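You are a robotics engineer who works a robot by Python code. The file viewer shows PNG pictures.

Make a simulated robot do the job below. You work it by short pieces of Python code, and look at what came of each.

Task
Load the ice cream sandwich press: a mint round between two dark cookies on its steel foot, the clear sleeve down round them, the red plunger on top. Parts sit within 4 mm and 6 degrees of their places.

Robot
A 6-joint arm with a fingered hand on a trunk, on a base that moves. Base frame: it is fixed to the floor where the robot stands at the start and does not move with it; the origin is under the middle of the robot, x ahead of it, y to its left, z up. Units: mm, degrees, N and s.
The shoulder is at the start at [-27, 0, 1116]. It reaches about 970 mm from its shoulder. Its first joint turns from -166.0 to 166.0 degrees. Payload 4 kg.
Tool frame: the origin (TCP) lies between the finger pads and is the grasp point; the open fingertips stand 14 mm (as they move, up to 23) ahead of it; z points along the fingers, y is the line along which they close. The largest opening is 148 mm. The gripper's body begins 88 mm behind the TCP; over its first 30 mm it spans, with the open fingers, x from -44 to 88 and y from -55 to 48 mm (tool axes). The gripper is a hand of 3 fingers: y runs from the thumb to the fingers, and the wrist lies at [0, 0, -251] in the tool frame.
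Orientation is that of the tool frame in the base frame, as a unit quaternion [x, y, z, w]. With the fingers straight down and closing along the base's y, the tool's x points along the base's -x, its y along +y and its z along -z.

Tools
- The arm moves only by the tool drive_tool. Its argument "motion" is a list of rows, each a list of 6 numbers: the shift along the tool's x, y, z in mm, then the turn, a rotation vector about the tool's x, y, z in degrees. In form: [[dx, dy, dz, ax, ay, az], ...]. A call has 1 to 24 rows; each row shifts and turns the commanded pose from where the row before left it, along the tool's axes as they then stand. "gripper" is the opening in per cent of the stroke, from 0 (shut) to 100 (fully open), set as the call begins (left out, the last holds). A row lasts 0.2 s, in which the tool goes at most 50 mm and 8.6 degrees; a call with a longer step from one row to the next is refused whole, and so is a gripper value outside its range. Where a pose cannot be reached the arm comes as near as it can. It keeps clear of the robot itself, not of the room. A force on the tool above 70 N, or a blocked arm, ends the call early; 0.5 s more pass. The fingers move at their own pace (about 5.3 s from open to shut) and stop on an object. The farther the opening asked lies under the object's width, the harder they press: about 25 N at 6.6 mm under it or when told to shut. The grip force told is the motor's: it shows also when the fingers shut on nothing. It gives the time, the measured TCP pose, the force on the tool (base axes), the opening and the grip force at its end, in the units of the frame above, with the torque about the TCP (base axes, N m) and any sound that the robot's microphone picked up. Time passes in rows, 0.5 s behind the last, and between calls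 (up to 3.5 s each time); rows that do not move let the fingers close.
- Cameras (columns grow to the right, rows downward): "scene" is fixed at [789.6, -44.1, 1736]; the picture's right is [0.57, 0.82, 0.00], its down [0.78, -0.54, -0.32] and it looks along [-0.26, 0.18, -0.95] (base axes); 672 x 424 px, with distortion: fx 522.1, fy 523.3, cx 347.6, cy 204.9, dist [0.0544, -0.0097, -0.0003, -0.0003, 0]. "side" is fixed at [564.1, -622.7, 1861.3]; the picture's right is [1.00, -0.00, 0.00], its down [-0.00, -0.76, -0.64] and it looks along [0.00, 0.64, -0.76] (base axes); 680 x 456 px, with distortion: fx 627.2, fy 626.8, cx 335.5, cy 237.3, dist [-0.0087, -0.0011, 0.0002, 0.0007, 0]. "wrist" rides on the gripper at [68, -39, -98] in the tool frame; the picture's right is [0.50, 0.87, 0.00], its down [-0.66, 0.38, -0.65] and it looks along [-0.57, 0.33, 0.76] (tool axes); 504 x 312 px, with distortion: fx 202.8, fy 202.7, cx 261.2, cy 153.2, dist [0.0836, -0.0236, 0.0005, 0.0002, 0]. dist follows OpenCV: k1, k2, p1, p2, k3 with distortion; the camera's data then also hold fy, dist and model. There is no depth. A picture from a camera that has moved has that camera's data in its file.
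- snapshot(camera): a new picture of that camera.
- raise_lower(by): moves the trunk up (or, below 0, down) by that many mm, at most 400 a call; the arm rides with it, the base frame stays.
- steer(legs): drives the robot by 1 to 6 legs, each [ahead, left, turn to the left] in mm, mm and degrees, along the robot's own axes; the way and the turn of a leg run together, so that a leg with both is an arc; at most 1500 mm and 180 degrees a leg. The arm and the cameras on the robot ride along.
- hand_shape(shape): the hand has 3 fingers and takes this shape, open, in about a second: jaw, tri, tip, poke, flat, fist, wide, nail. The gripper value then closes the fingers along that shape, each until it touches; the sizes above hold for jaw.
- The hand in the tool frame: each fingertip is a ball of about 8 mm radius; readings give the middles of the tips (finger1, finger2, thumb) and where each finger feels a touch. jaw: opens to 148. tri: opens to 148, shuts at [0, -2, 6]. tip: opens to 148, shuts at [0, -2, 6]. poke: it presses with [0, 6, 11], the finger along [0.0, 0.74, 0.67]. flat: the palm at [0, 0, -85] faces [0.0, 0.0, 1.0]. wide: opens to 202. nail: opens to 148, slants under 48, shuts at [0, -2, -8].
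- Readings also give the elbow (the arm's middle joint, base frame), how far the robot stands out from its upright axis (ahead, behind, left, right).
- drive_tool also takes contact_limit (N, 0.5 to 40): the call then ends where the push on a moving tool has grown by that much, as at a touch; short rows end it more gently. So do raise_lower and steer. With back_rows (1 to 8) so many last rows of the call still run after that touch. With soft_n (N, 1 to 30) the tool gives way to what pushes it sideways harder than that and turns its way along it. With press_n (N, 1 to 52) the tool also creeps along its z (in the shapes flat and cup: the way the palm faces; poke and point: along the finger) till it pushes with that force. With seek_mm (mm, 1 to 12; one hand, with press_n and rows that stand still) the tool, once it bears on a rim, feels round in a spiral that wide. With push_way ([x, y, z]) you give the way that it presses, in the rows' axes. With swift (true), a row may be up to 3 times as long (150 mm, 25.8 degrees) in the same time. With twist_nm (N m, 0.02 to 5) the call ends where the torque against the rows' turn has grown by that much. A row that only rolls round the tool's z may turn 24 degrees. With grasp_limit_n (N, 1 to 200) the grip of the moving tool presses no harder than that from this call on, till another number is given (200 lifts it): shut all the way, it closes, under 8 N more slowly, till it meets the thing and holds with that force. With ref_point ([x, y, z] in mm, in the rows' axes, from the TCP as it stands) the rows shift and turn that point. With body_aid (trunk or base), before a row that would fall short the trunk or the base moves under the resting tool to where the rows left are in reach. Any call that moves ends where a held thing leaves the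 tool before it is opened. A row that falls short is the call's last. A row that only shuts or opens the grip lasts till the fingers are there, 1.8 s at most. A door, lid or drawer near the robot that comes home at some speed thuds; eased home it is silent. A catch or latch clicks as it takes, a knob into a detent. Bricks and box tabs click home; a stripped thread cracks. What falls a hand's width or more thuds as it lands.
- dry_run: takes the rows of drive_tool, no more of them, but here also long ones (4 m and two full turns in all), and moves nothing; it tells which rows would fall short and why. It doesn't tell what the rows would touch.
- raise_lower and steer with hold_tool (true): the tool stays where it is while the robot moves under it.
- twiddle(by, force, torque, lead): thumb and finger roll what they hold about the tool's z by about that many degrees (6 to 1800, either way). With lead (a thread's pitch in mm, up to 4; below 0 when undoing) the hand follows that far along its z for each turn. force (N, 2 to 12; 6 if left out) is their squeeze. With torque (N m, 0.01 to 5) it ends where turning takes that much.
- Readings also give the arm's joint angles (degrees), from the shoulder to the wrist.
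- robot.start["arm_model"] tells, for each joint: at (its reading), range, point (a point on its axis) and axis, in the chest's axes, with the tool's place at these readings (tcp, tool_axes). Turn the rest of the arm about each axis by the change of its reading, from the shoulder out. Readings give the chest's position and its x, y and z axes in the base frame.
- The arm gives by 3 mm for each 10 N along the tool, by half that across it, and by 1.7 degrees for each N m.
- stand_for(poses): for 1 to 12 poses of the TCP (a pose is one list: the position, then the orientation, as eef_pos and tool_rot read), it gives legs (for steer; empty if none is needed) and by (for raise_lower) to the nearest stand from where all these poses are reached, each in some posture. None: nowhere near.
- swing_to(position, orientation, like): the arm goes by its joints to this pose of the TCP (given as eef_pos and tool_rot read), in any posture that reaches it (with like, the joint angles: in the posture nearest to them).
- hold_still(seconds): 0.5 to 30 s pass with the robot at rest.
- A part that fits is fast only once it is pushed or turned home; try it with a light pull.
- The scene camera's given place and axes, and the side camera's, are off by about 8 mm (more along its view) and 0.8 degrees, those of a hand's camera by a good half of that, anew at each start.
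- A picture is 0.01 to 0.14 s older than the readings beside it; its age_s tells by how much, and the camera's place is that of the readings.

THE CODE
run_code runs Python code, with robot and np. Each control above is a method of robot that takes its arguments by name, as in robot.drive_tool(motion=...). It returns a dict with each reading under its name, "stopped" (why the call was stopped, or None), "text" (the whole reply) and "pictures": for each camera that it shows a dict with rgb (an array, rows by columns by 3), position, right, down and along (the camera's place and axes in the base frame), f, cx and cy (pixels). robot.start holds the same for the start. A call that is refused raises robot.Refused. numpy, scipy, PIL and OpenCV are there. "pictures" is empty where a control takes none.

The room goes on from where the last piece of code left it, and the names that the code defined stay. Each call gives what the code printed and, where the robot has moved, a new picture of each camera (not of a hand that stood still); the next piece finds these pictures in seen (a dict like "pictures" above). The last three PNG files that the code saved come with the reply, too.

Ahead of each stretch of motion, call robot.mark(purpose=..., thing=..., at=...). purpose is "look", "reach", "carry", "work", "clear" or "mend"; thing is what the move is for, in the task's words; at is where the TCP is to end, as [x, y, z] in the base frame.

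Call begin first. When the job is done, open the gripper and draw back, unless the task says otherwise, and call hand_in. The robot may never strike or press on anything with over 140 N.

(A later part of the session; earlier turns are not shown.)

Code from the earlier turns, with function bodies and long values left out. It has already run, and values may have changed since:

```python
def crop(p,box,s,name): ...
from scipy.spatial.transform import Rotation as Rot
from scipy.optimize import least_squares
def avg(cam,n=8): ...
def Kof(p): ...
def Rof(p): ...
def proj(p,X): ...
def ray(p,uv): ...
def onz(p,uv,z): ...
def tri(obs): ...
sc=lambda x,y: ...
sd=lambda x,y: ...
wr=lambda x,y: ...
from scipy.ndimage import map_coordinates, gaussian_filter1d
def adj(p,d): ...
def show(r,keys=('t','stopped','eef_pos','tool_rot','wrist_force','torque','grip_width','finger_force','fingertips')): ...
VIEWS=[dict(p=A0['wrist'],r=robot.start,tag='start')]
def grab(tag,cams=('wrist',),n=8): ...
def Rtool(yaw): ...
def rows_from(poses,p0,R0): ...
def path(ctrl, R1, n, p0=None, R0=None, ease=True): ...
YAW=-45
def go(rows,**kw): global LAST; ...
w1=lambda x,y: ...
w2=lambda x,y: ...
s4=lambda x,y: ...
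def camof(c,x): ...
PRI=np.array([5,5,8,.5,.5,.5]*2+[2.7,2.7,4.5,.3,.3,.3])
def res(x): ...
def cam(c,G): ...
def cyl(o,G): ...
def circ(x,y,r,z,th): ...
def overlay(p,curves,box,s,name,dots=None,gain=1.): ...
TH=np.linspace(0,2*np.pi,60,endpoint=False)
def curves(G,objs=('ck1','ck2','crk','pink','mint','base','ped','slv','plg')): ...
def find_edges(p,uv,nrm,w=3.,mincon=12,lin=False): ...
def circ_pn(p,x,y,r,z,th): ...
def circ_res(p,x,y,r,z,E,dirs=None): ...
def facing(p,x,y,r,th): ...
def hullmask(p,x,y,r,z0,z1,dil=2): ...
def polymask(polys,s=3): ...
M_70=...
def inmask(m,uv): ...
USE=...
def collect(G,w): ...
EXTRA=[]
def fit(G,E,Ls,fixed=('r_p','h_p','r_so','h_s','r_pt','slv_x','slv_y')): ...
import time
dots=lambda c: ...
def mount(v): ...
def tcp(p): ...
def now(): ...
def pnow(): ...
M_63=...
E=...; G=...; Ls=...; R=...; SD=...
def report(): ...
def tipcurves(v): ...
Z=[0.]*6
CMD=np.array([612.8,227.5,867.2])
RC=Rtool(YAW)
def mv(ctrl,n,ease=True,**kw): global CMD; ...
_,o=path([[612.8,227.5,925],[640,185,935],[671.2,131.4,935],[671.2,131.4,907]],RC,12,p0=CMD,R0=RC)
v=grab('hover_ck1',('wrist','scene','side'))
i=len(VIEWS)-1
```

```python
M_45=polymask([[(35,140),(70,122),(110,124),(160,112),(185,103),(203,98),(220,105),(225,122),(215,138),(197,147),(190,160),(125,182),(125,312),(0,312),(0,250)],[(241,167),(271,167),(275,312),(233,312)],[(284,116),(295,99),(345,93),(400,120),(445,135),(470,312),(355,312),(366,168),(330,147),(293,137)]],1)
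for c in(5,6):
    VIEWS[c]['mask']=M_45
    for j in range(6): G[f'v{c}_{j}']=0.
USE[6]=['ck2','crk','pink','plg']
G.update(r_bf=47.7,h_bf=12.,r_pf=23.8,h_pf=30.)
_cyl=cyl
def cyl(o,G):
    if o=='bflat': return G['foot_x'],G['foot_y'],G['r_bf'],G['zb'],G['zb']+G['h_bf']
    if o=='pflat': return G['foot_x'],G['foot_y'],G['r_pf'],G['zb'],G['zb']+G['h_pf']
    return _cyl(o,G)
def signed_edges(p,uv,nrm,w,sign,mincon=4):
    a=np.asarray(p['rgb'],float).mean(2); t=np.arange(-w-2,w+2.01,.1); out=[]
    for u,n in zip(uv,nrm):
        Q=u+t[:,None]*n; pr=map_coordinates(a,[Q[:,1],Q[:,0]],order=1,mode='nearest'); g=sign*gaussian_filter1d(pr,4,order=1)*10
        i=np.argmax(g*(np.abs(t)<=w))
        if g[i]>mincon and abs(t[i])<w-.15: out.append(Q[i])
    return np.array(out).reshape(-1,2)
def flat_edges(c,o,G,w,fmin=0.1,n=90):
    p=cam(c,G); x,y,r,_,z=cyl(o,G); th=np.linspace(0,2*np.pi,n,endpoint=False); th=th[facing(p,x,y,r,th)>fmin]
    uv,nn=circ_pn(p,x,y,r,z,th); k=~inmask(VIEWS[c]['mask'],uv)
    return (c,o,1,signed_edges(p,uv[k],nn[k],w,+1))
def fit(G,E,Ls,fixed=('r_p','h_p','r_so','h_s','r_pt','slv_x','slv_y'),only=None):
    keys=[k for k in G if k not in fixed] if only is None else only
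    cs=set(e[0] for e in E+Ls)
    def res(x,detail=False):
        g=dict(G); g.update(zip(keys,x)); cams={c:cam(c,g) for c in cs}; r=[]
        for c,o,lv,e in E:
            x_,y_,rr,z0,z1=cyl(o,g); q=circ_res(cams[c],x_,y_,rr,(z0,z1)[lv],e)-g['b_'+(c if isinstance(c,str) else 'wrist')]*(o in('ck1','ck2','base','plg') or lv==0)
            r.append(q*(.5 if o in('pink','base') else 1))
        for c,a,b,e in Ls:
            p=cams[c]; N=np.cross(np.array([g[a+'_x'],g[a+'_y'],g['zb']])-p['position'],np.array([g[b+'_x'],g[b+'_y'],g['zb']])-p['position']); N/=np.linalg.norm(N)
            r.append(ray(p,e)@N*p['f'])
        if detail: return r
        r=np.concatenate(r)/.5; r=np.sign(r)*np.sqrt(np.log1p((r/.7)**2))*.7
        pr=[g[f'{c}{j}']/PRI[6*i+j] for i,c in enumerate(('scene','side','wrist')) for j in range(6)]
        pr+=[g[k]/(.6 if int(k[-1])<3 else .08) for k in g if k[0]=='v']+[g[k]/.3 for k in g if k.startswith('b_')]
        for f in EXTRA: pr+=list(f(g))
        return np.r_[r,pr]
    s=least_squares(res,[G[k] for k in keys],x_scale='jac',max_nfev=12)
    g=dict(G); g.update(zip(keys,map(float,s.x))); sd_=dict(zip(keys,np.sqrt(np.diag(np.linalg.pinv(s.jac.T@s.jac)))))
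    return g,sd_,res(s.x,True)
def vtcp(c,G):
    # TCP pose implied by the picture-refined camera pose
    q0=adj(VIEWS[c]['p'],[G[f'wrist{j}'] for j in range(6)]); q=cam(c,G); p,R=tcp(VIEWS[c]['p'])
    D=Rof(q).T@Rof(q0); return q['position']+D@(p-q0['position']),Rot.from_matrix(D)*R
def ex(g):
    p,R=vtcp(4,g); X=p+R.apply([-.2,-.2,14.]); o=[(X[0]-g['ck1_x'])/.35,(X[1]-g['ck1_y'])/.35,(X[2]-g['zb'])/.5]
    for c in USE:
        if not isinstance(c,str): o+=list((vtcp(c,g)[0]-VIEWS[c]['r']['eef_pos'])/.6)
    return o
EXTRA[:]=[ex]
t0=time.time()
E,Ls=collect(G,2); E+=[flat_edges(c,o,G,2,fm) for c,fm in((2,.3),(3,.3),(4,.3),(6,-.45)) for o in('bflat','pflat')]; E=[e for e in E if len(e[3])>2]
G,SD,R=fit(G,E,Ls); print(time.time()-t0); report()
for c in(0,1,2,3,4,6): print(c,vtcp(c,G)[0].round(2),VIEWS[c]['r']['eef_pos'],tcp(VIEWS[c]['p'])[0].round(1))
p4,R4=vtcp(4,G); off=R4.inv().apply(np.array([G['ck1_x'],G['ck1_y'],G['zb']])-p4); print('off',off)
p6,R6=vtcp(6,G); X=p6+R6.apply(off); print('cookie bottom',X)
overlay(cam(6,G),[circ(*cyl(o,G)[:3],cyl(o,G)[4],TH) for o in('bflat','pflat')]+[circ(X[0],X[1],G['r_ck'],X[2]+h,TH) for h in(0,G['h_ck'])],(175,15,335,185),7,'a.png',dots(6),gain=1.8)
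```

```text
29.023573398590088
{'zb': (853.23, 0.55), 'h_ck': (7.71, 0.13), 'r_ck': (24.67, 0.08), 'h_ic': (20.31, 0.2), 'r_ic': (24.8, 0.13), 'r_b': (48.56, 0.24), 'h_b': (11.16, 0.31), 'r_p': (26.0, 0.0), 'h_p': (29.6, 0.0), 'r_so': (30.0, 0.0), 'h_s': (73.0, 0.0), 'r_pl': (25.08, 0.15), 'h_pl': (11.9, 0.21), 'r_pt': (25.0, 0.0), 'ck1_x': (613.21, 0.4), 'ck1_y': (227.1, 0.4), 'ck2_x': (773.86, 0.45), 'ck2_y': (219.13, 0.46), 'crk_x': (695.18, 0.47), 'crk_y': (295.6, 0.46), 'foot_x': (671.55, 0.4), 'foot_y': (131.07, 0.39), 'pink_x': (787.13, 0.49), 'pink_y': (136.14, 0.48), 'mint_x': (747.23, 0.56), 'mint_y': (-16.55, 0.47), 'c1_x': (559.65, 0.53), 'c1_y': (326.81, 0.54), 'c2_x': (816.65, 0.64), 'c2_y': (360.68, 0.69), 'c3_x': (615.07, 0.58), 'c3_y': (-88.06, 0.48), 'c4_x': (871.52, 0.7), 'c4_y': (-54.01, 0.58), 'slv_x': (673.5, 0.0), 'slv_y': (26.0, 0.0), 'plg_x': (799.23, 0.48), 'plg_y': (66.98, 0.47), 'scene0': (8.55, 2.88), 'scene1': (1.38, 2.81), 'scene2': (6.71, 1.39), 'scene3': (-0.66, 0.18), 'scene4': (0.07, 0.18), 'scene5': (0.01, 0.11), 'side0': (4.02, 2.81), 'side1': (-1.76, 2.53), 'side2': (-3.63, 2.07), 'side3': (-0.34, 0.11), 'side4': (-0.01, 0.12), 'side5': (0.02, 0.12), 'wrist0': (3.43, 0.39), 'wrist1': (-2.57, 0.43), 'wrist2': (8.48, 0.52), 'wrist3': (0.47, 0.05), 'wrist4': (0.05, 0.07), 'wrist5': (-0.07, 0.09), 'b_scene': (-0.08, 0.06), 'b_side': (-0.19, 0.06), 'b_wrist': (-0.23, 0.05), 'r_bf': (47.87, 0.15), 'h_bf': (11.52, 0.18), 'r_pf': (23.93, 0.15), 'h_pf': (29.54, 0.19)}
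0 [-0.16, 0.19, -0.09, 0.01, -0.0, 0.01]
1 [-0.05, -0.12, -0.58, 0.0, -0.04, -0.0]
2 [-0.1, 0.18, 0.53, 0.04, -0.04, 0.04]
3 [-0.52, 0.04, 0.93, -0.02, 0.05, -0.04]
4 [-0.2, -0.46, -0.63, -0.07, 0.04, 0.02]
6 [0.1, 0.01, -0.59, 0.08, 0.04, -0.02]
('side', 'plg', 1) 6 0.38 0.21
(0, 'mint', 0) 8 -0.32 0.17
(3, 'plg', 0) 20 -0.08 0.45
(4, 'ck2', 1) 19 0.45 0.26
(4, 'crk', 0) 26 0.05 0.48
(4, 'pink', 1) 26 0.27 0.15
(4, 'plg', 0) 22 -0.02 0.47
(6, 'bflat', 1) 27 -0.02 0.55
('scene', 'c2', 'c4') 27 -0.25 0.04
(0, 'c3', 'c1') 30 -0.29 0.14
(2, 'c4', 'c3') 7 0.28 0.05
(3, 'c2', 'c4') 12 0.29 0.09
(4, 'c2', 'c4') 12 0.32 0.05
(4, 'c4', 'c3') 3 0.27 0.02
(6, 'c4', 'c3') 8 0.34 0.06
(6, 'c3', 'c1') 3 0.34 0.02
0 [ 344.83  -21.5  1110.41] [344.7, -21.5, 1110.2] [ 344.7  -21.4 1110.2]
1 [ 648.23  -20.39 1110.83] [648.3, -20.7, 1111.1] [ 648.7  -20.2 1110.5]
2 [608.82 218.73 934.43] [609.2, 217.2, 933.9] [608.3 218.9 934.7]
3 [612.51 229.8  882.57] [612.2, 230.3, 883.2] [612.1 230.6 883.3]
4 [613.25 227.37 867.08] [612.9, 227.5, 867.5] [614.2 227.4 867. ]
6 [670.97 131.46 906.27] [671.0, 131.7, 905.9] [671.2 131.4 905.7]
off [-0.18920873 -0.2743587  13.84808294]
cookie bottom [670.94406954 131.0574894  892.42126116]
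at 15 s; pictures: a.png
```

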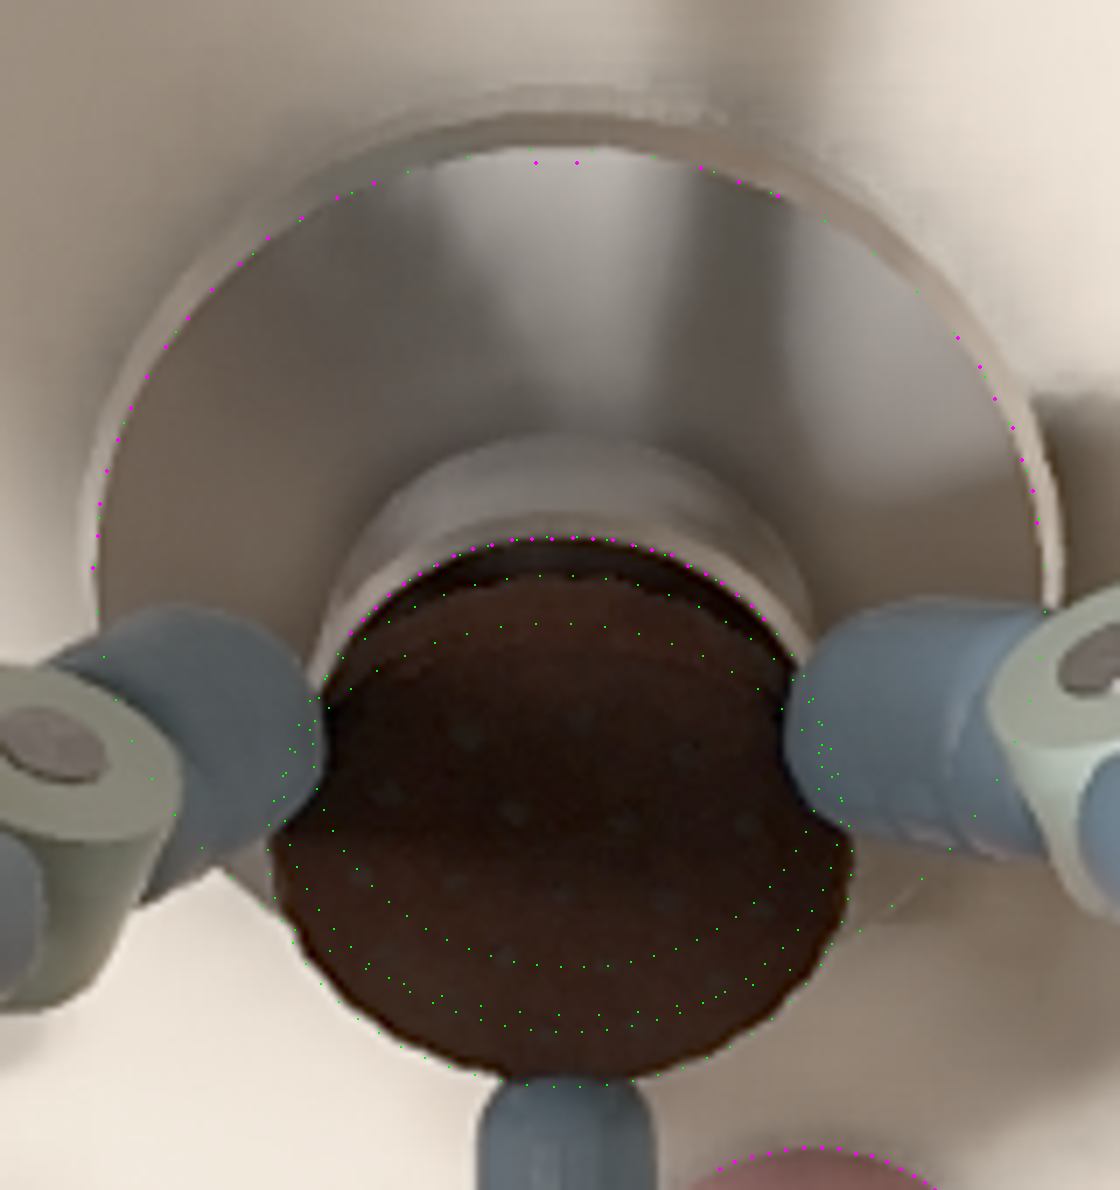

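```python
def down(T,zs,**kw):
    global CMD
    poses=[([T[0],T[1],z],RC) for z in zs]; r=go(rows_from(poses,CMD,RC),**kw)
    if r['stopped'] is None: CMD=np.array(poses[-1][0],float)
    else: CMD=np.array([T[0],T[1],(now()[0][2]+r['eef_pos'][2])/2])
    pnow(); print('CMD',CMD.round(2)); return r
r=down([671.8,131.3],[904,901.5,899.5,898.5,897.7,897,896.4],contact_limit=2)
v=grab('set_ck1',('wrist','side'))
def locate(c,objs,mask,flats=('bflat',),w=2.5):
    global G,E,Ls
    VIEWS[c]['mask']=mask
    for j in range(6): G[f'v{c}_{j}']=0.
    keep=dict(USE); USE.clear(); USE[c]=objs; ke=list(EXTRA); EXTRA[:]=[lambda g:(vtcp(c,g)[0]-VIEWS[c]['r']['eef_pos'])/.6]
    try:
        for ww in(w,1.5):
            E,Ls=collect(G,ww); E+=[flat_edges(c,o,G,ww,-.45) for o in flats]; E=[e for e in E if len(e[3])>2]
            G,sd_,R_=fit(G,E,Ls,only=[f'v{c}_{j}' for j in range(6)])
    finally:
        USE.clear(); USE.update(keep); EXTRA[:]=ke
    print([(e[1],e[2],len(q),round(float(np.median(q)),2),round(float(q.std()),2)) for e,q in zip(E+Ls,R_)])
    p,R=vtcp(c,G); print('visual TCP',p.round(2),np.degrees((R*RC.inv()).as_rotvec()).round(2)); return p,R
c=len(VIEWS)-1
p,R=locate(c,['ck2','crk','pink','plg'],M_45); X=p+R.apply(off); print(X)
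overlay(cam(c,G),[circ(*cyl(o,G)[:3],cyl(o,G)[4],TH) for o in('bflat',)]+[circ(G['foot_x'],G['foot_y'],G['r_ck'],G['zb']+G['h_pf']+h,TH) for h in(0,G['h_ck'])],(175,15,335,185),7,'a.png',dots(c),gain=1.8)
```

```text
t 16.1; stopped stopped in row 5: the force on the tool changed by as much as was asked; the commanded pose now lies on the row's line, as far along as the tool got; eef_pos [674.0, 130.0, 901.3]; tool_rot [0.382, 0.924, -0.001, 0.004]; wrist_force [-1.0, 1.1, 7.2]; torque [-0.05, 0.05, 0.0]; grip_width 41.5; finger_force 6.4; fingertips [[21.5, 11.5, 4.8], [-22.7, 12.8, 5.5], [0.2, -24.6, 4.0]]; {'touch': [[20.9, 8.6, 11.8], [-23.0, 10.1, 11.6], [-0.8, -25.7, 12.3]], "joints allow a turn about the tool's z of": [190.0, -150.0], 'stopped in row 5': "the force on the tool changed by as much as was asked; the commanded pose now lies on the row's line, as far along as the tool got"}
cam-derived TCP [671.33 132.34 900.88] rot err [-0.29 -0.21  0.03]
CMD [671.8  131.3  901.09]
[('ck2', 1, 10, -0.07, 0.19), ('ck2', 0, 11, -0.16, 0.34), ('crk', 1, 13, -0.04, 0.19), ('crk', 0, 38, 0.04, 0.35), ('pink', 1, 34, 0.11, 0.18), ('pink', 0, 18, -0.17, 0.06), ('plg', 1, 9, 0.08, 0.19), ('plg', 0, 12, -0.33, 0.16), ('bflat', 1, 26, 0.05, 0.25), ('c2', 'c4', 10, 0.28, 0.09), ('c4', 'c3', 7, 0.27, 0.07), ('c3', 'c1', 6, 0.47, 0.1)]
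visual TCP [672.47 131.26 901.3 ] [-0.31 -0.25 -0.03]
[672.46989663 130.86067025 887.45531452]
at 16 s; pictures: scene, wrist, side, a.png
```

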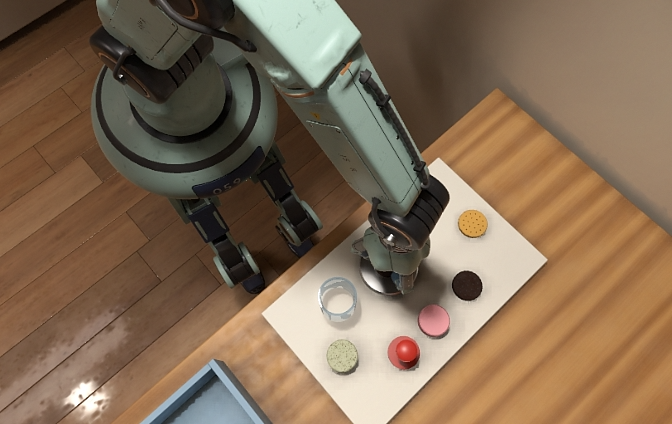

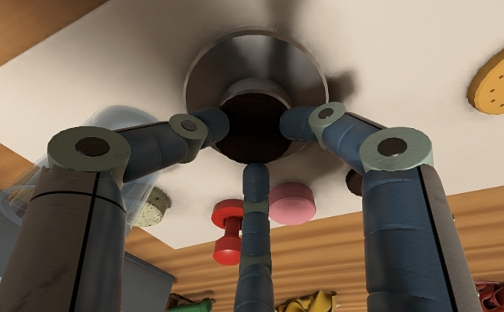

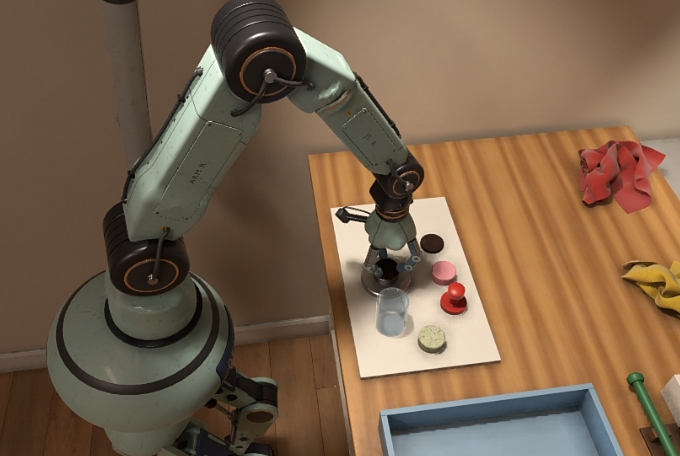

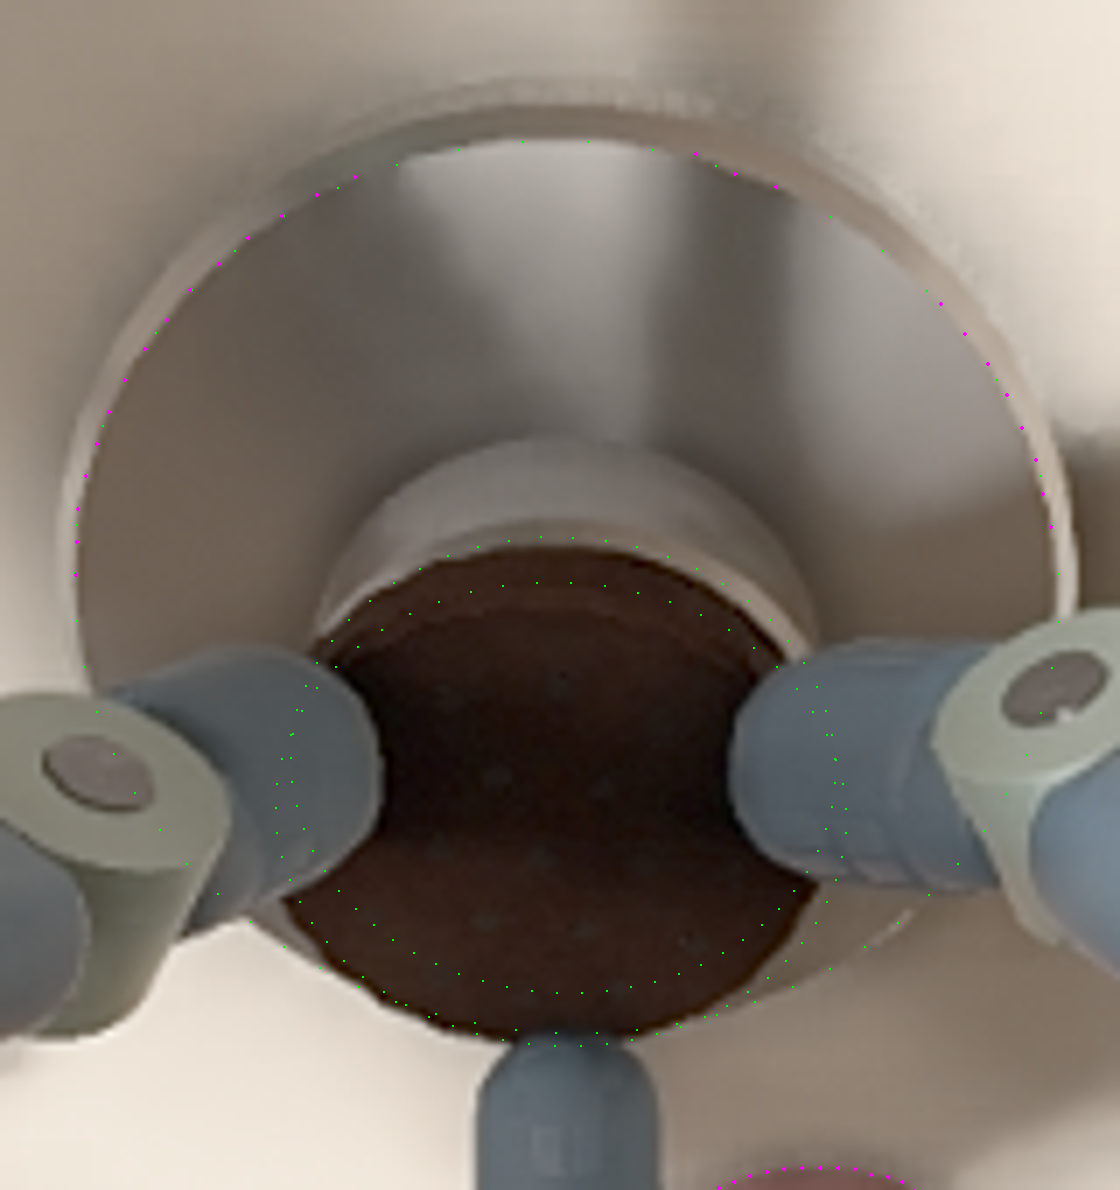

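```python
def fit_disc(c,x,y,r,z0,z1,w=3,lv=(0,1),mask=None,bias=-.23,mincon=5,free_r=False):
    p=cam(c,G); m=VIEWS[c]['mask'] if mask is None else mask
    for ww in(w,1.5):
        th=np.linspace(0,2*np.pi,140,endpoint=False); f=facing(p,x,y,r,th); Es=[]
        for l,sel in((1,f<-.02),(0,f>.02)):
            if l not in lv: continue
            uv,n=circ_pn(p,x,y,r,(z0,z1)[l],th[sel]); k=~inmask(m,uv)
            if k.sum()<2: continue
            e,ok,_=find_edges(p,uv[k],n[k],ww,mincon); Es.append(((z0,z1)[l],e[ok]))
        s=least_squares(lambda a:np.concatenate([circ_res(p,a[0],a[1],a[2] if free_r else r,z,e)-bias for z,e in Es]),[x,y,r],loss='cauchy',f_scale=.4); x,y=s.x[:2]
        if free_r: r=s.x[2]
    print('disc',np.round([x,y,r],2),'rel foot',np.round([x-G['foot_x'],y-G['foot_y']],2),'rms',s.fun.std().round(2),len(s.fun)); return np.array([x,y]),np.concatenate([e for z,e in Es])
zp=G['zb']+G['h_pf']
xy,e=fit_disc(c,671.5,129.8,G['r_ck'],zp,zp+G['h_ck'],lv=(1,))
xy,e=fit_disc(c,671.5,129.8,G['r_ck'],zp,zp+G['h_ck'])
overlay(cam(c,G),[circ(*xy,G['r_ck'],zp+h,TH) for h in(0,G['h_ck'])],(200,65,310,175),10,'a.png',e,gain=1.8)
sx,sy=674.3,25.6
sl=lambda:[circ(sx,sy,rr,G['zb']+h,TH) for rr in(26.8,29.6) for h in(0,73)]
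overlay(cam('scene',G),sl(),(310,270,365,330),18,'b.png')
overlay(cam(1,G),sl(),(248,45,308,115),16,'c.png')
```

```text
disc [671.82 129.32  24.67] rel foot [ 0.26 -1.75] rms 0.33 47
disc [671.69 129.49  24.67] rel foot [ 0.14 -1.58] rms 0.49 82
at 16 s; pictures: a.png, b.png, c.png
```

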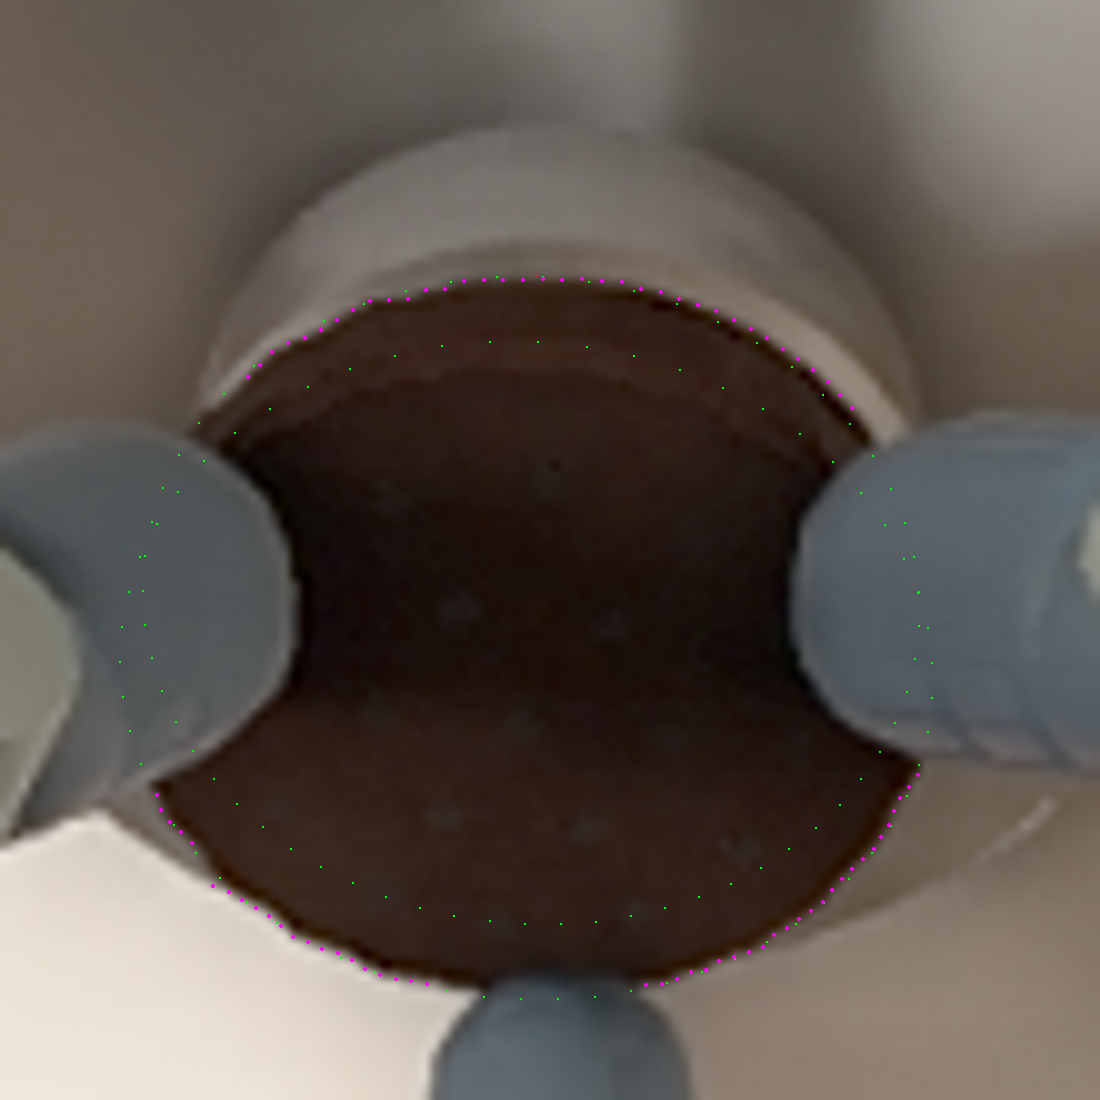

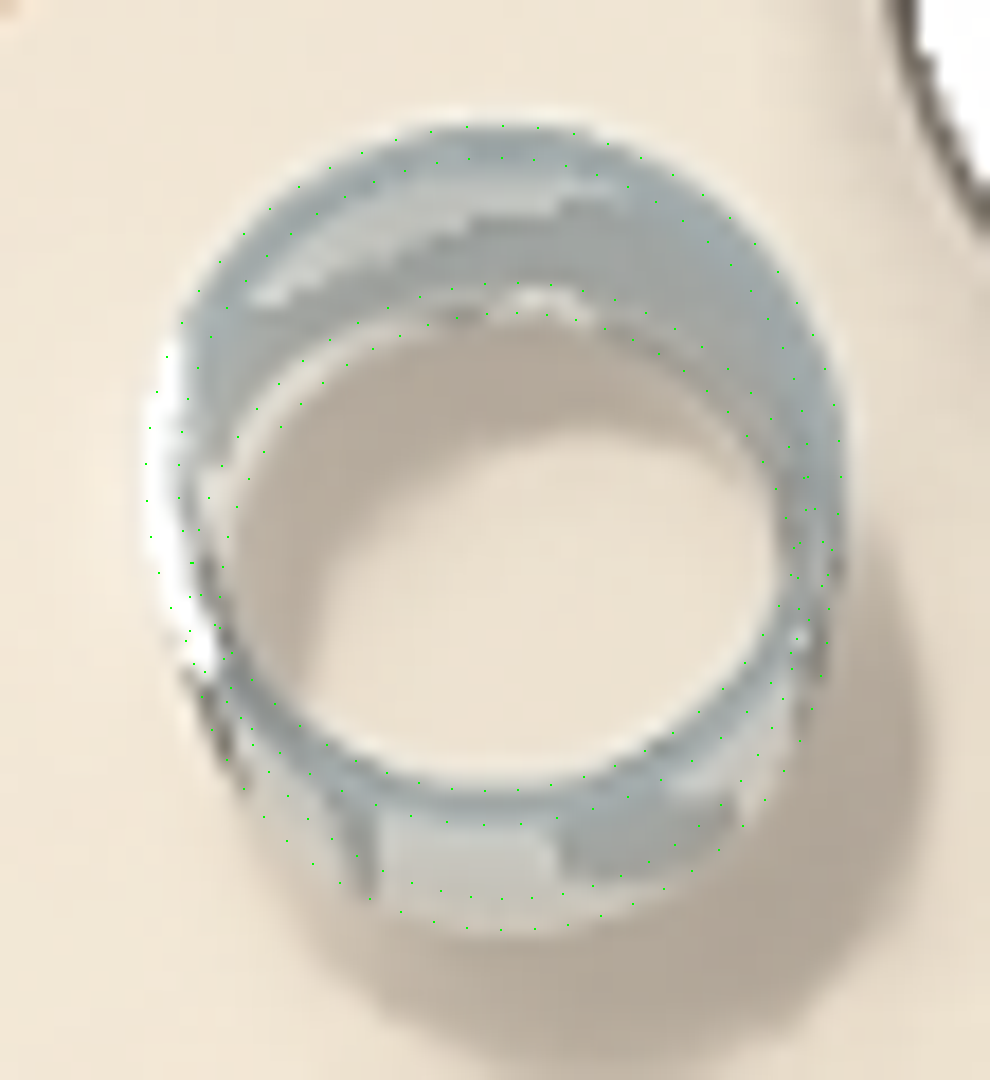

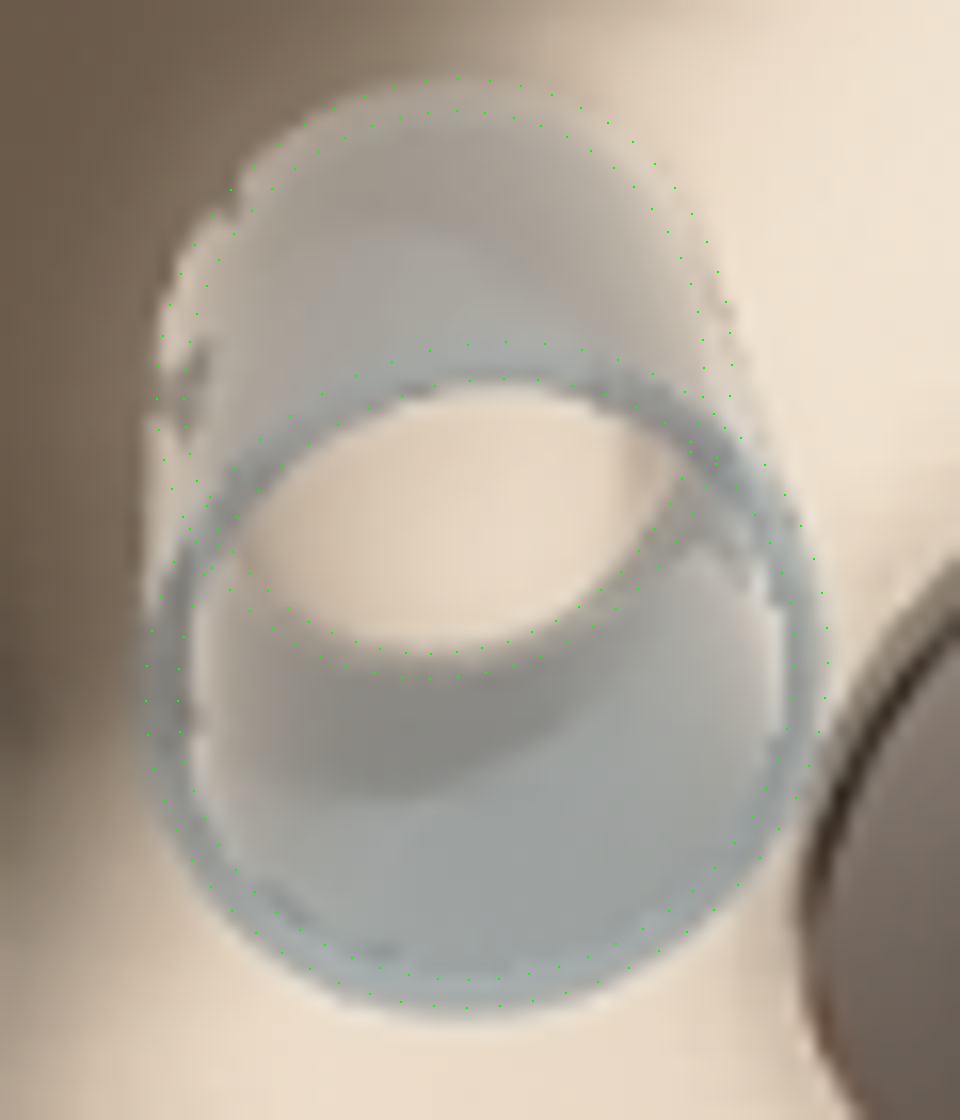

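```python
robot.mark(purpose='mend',thing='first dark cookie',at=[671.5,131.3,894])
r=down([671.4,131.3],[902.5,902.5,902.5,900,896.5,894],gripper=39)
v=grab('round_ck1',('wrist',)); c=len(VIEWS)-1
M_57=M_63|polymask([[(15,130),(72,120),(145,107),(175,97),(195,93),(210,102),(212,120),(188,143),(176,160),(108,184),(116,312),(0,312)],[(242,170),(270,170),(275,312),(233,312)],[(295,110),(306,93),(365,88),(415,120),(470,135),(504,312),(357,312),(378,170),(340,143),(304,133)]],1)
p,R=locate(c,['ck2','crk','pink','plg'],M_57)
xy,e=fit_disc(c,671.5,129.8,G['r_ck'],zp,zp+G['h_ck'])
overlay(cam(c,G),[circ(*xy,G['r_ck'],zp+h,TH) for h in(0,G['h_ck'])],(180,55,330,195),8,'a.png',e,gain=1.8)
```

```text
t 17.5; stopped None; eef_pos [672.0, 130.9, 891.9]; tool_rot [0.382, 0.924, -0.002, 0.002]; wrist_force [0.0, -0.1, -0.5]; torque [0.0, -0.01, 0.04]; grip_width 57.6; finger_force 0.1; fingertips [[32.4, 18.0, 5.6], [-32.3, 17.9, 6.6], [0.7, -36.5, 6.4]]; {"joints allow a turn about the tool's z of": [190.0, -150.0]}
cam-derived TCP [670.64 131.52 892.16] rot err [-0.31 -0.11 -0.03]
CMD [671.4 131.3 894. ]
[('ck2', 1, 12, -0.07, 0.19), ('ck2', 0, 17, -0.16, 0.18), ('crk', 1, 7, -0.05, 0.15), ('crk', 0, 33, 0.08, 0.41), ('pink', 1, 37, 0.09, 0.13), ('pink', 0, 20, -0.18, 0.1), ('plg', 1, 9, 0.11, 0.16), ('plg', 0, 12, -0.2, 0.15), ('bflat', 1, 19, 0.18, 0.33), ('c2', 'c4', 8, 0.36, 0.13), ('c4', 'c3', 7, 0.34, 0.04), ('c3', 'c1', 6, 0.29, 0.02)]
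visual TCP [671.11 131.08 891.94] [-0.33 -0.09 -0.03]
disc [670.88 129.1   24.67] rel foot [-0.67 -1.97] rms 0.4 100
at 18 s; pictures: scene, wrist, side, a.png
```

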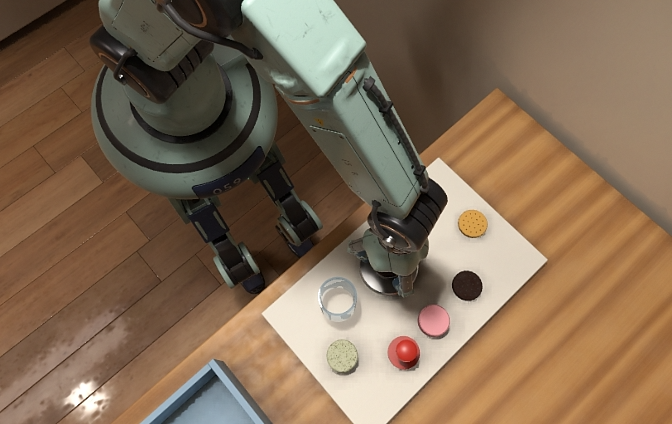

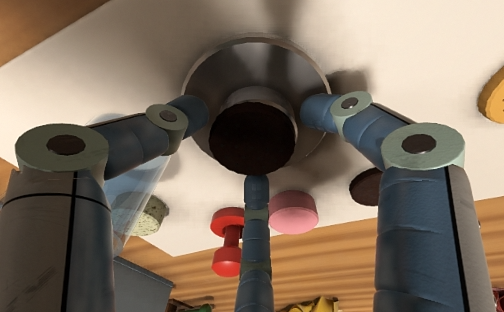

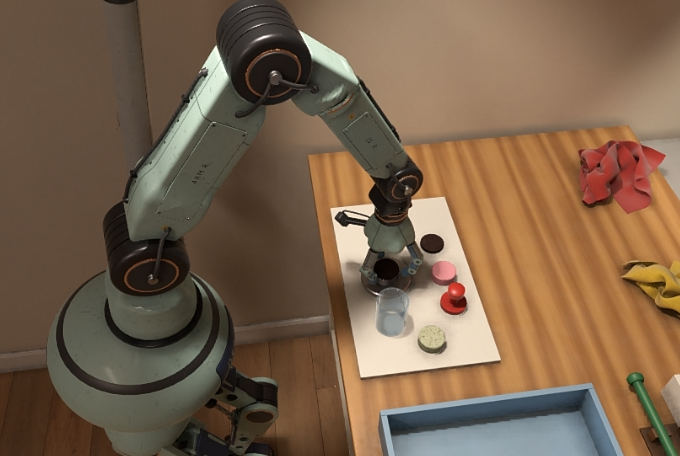

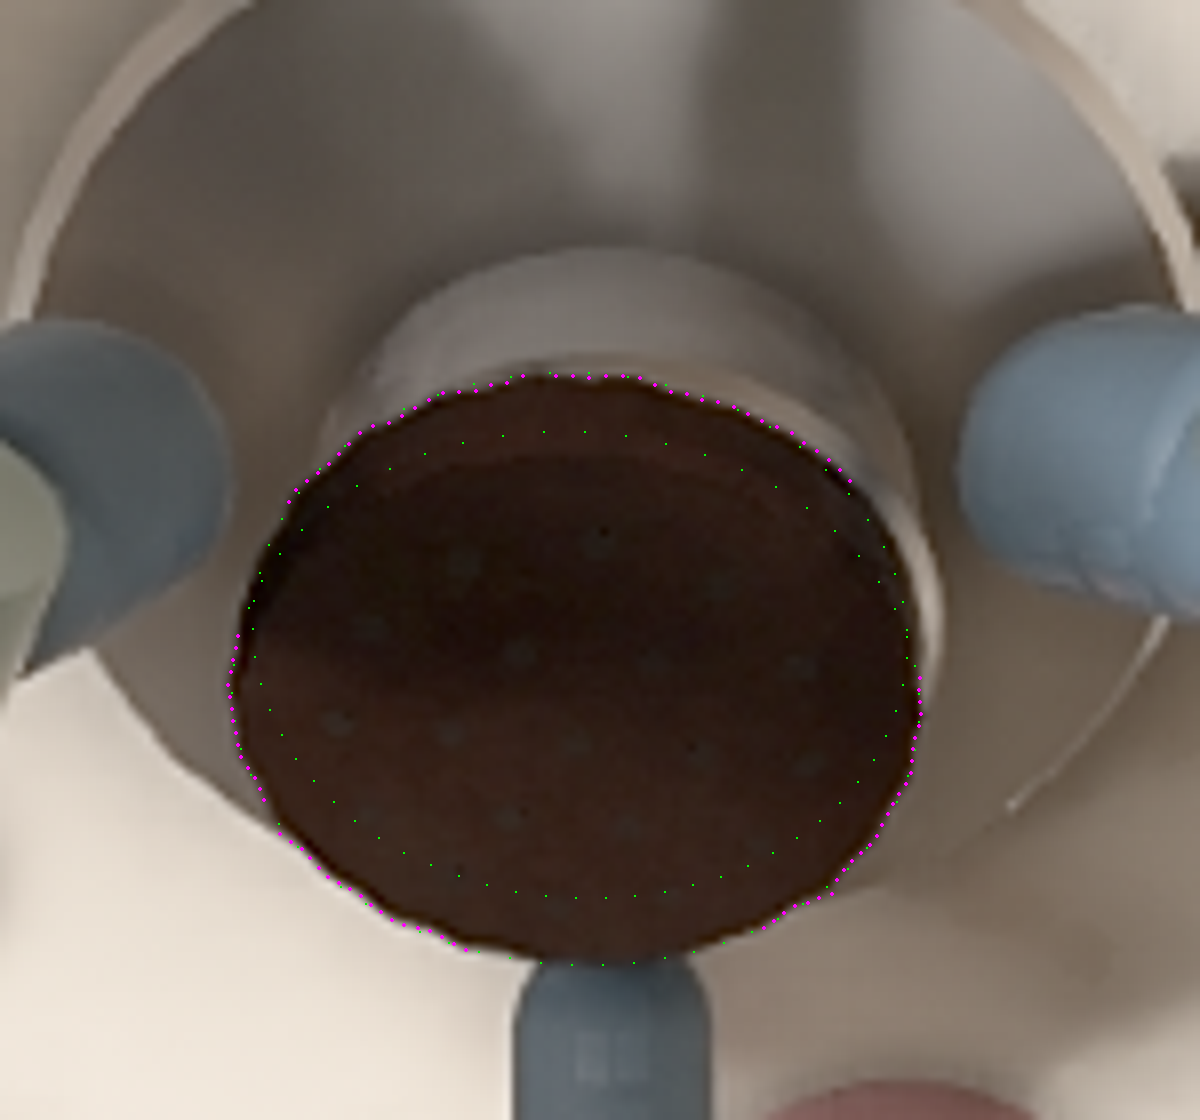

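```python
CMD=np.array([671.1,131.1,892.0])
r=down([671.55,131.4],[892.4,892.4,892.4,892.4,892.4],gripper=0,grasp_limit_n=4)
v=grab('centre_ck1',('wrist',)); c=len(VIEWS)-1
p,R=locate(c,['ck2','crk','pink','plg'],M_45)
xy,e=fit_disc(c,671.5,130.8,G['r_ck'],zp,zp+G['h_ck'])
overlay(cam(c,G),[circ(*xy,G['r_ck'],zp+h,TH) for h in(0,G['h_ck'])],(180,55,330,195),8,'a.png',e,gain=1.8)
```

```text
t 19.3; stopped None; eef_pos [672.3, 131.3, 892.1]; tool_rot [0.382, 0.924, -0.002, 0.002]; wrist_force [0.0, 0.9, -1.1]; torque [0.01, 0.01, 0.0]; grip_width 45.5; finger_force 4.1; fingertips [[26.8, 14.8, 5.8], [-27.0, 16.5, 5.5], [-0.4, -31.2, 5.6]]; {'mean force': [0.04, -0.39, -0.51], 'touch': [[21.1, 12.4, 6.6], [-21.6, 12.5, 6.6], [-1.1, -24.8, 6.2]], "joints allow a turn about the tool's z of": [190.0, -150.0]}
cam-derived TCP [670.9  131.96 892.3 ] rot err [-0.3  -0.15 -0.02]
CMD [671.55 131.4  892.4 ]
[('ck2', 1, 7, -0.05, 0.14), ('ck2', 0, 15, -0.2, 0.21), ('crk', 1, 8, -0.02, 0.13), ('crk', 0, 34, 0.08, 0.47), ('pink', 1, 37, 0.12, 0.17), ('pink', 0, 20, -0.21, 0.09), ('plg', 1, 9, -0.03, 0.17), ('plg', 0, 12, -0.26, 0.13), ('bflat', 1, 22, 0.17, 0.17), ('c2', 'c4', 9, 0.35, 0.09), ('c4', 'c3', 8, 0.35, 0.09), ('c3', 'c1', 6, 0.37, 0.08)]
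visual TCP [671.43 131.54 892.15] [-0.31 -0.13 -0.04]
disc [672.27 130.96  24.67] rel foot [ 0.71 -0.11] rms 0.26 78
at 19 s; pictures: scene, wrist, side, a.png
```

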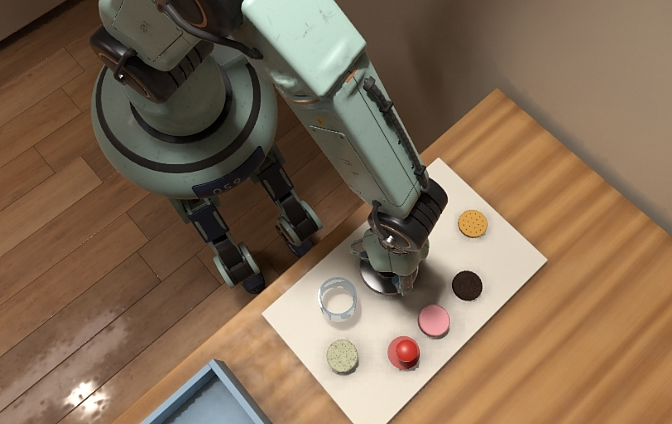

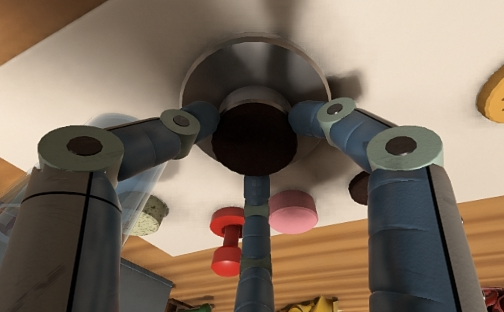

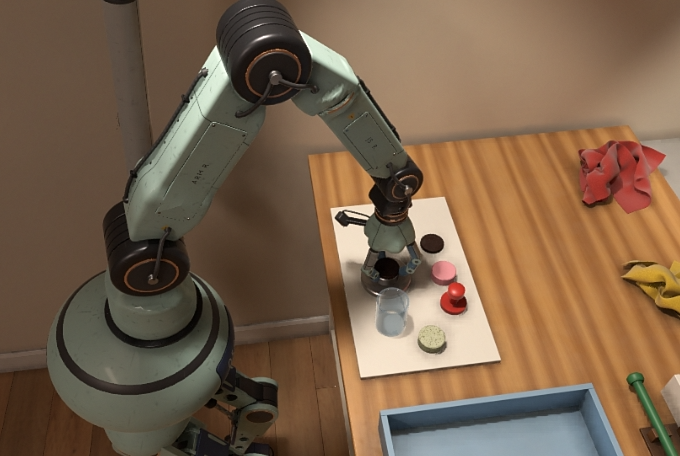

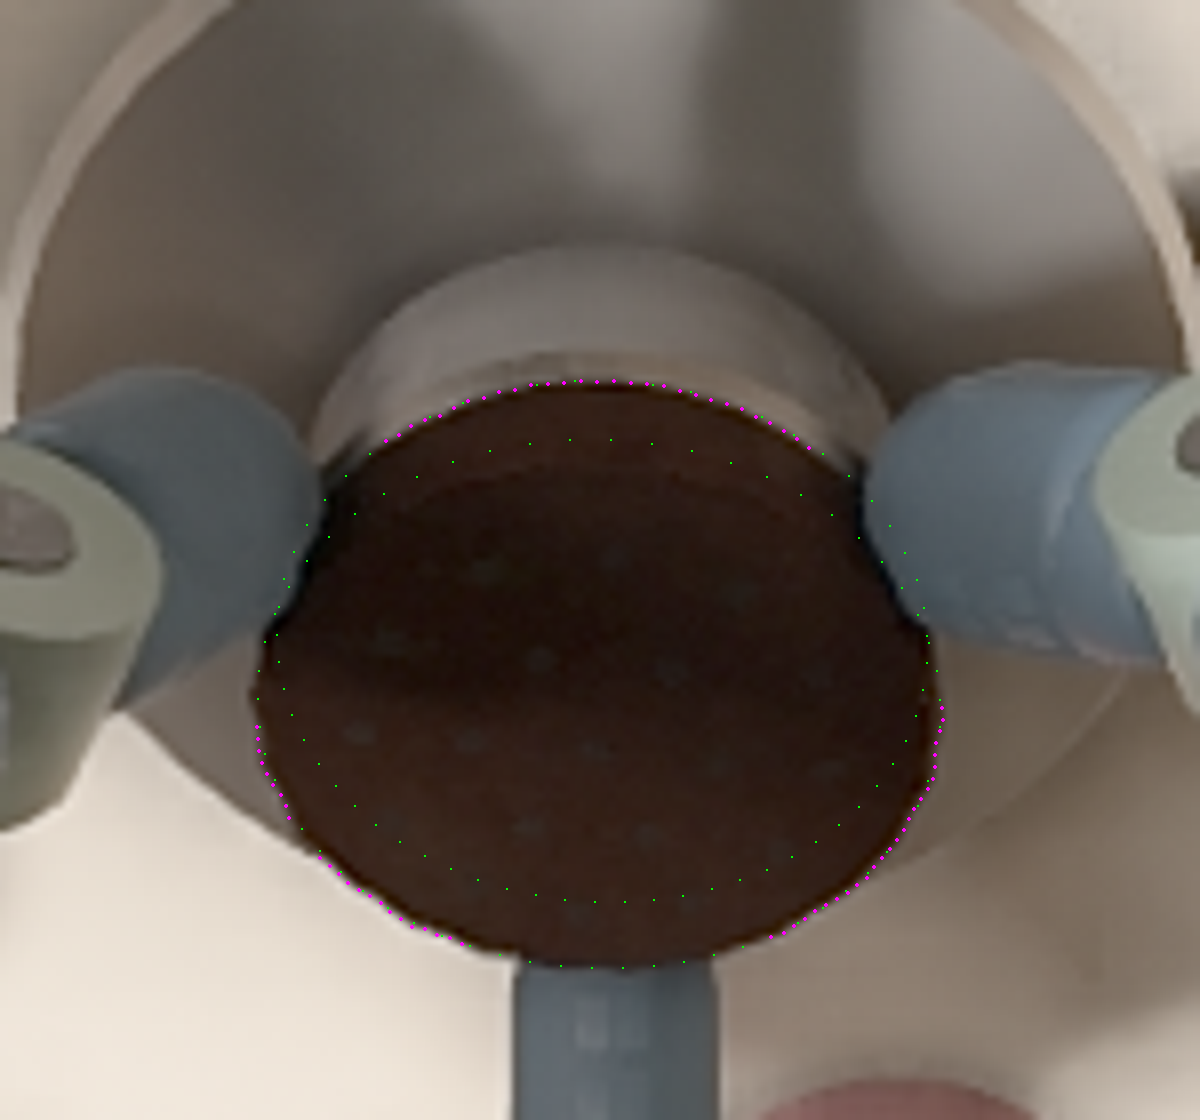

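```python
xy,e=fit_disc(c,671.5,130.8,G['r_ck'],zp,zp+G['h_ck'],lv=(1,))
F=np.array([G['foot_x'],G['foot_y']])
d=(F-xy)*0.9
print(d)
if 0.45<np.linalg.norm(d)<1.5:
    r=down(CMD[:2]+d,[892.4])
robot.mark(purpose='clear',thing='first dark cookie',at=[671,131,905])
r=down(CMD[:2],[892.4,892.4,896,905],gripper=44)
v=grab('left_ck1',('wrist',)); c=len(VIEWS)-1
p,R=locate(c,['ck2','crk','pink','plg'],M_63|M_70)
xy,e=fit_disc(c,671.5,130.8,G['r_ck'],zp,zp+G['h_ck'],lv=(1,))
xy,e=fit_disc(c,671.5,130.8,G['r_ck'],zp,zp+G['h_ck'])
overlay(cam(c,G),[circ(*xy,G['r_ck'],zp+h,TH) for h in(0,G['h_ck'])],(180,45,330,185),8,'a.png',e,gain=1.8)
```

```text
disc [672.81 130.73  24.67] rel foot [ 1.25 -0.34] rms 0.36 50
[-1.12758076  0.30809615]
t 19.8; stopped None; eef_pos [671.0, 132.0, 891.6]; tool_rot [0.382, 0.924, -0.002, 0.002]; wrist_force [0.3, 0.1, 0.4]; torque [0.01, 0.0, -0.01]; grip_width 45.5; finger_force 4.1; fingertips [[26.8, 14.8, 5.8], [-27.0, 16.5, 5.5], [-0.4, -31.2, 5.6]]; {'touch': [[21.1, 12.5, 5.7], [-22.1, 12.6, 5.8], [-1.1, -25.2, 5.7]], "joints allow a turn about the tool's z of": [190.0, -150.0]}
cam-derived TCP [670.96 132.41 892.54] rot err [-0.27 -0.18 -0.02]
CMD [670.42 131.71 892.4 ]
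t 21.6; stopped None; eef_pos [670.6, 131.6, 905.4]; tool_rot [0.383, 0.924, -0.001, 0.003]; wrist_force [0.0, -1.0, 0.5]; torque [0.0, -0.01, 0.0]; grip_width 64.8; finger_force 0.0; fingertips [[34.4, 19.6, 5.7], [-34.4, 19.8, 7.0], [-0.2, -41.6, 5.5]]; {"joints allow a turn about the tool's z of": [190.0, -150.0]}
cam-derived TCP [668.55 132.04 905.42] rot err [-0.28 -0.17  0.02]
CMD [670.42 131.71 905.  ]
[('ck2', 1, 17, -0.02, 0.15), ('ck2', 0, 16, -0.08, 0.14), ('crk', 1, 17, -0.2, 0.26), ('crk', 0, 40, -0.04, 0.29), ('pink', 1, 34, 0.06, 0.19), ('pink', 0, 19, -0.19, 0.07), ('plg', 1, 9, 0.14, 0.24), ('plg', 0, 12, -0.2, 0.13), ('bflat', 1, 22, 0.13, 0.44), ('c2', 'c4', 9, 0.33, 0.15), ('c4', 'c3', 7, 0.24, 0.06), ('c3', 'c1', 8, 0.28, 0.1)]
visual TCP [670.39 131.91 905.23] [-0.32 -0.23 -0.05]
disc [671.3  131.24  24.67] rel foot [-0.25  0.17] rms 0.32 80
disc [671.25 131.26  24.67] rel foot [-0.31  0.18] rms 0.3 135
at 22 s; pictures: scene, wrist, side, a.png
```

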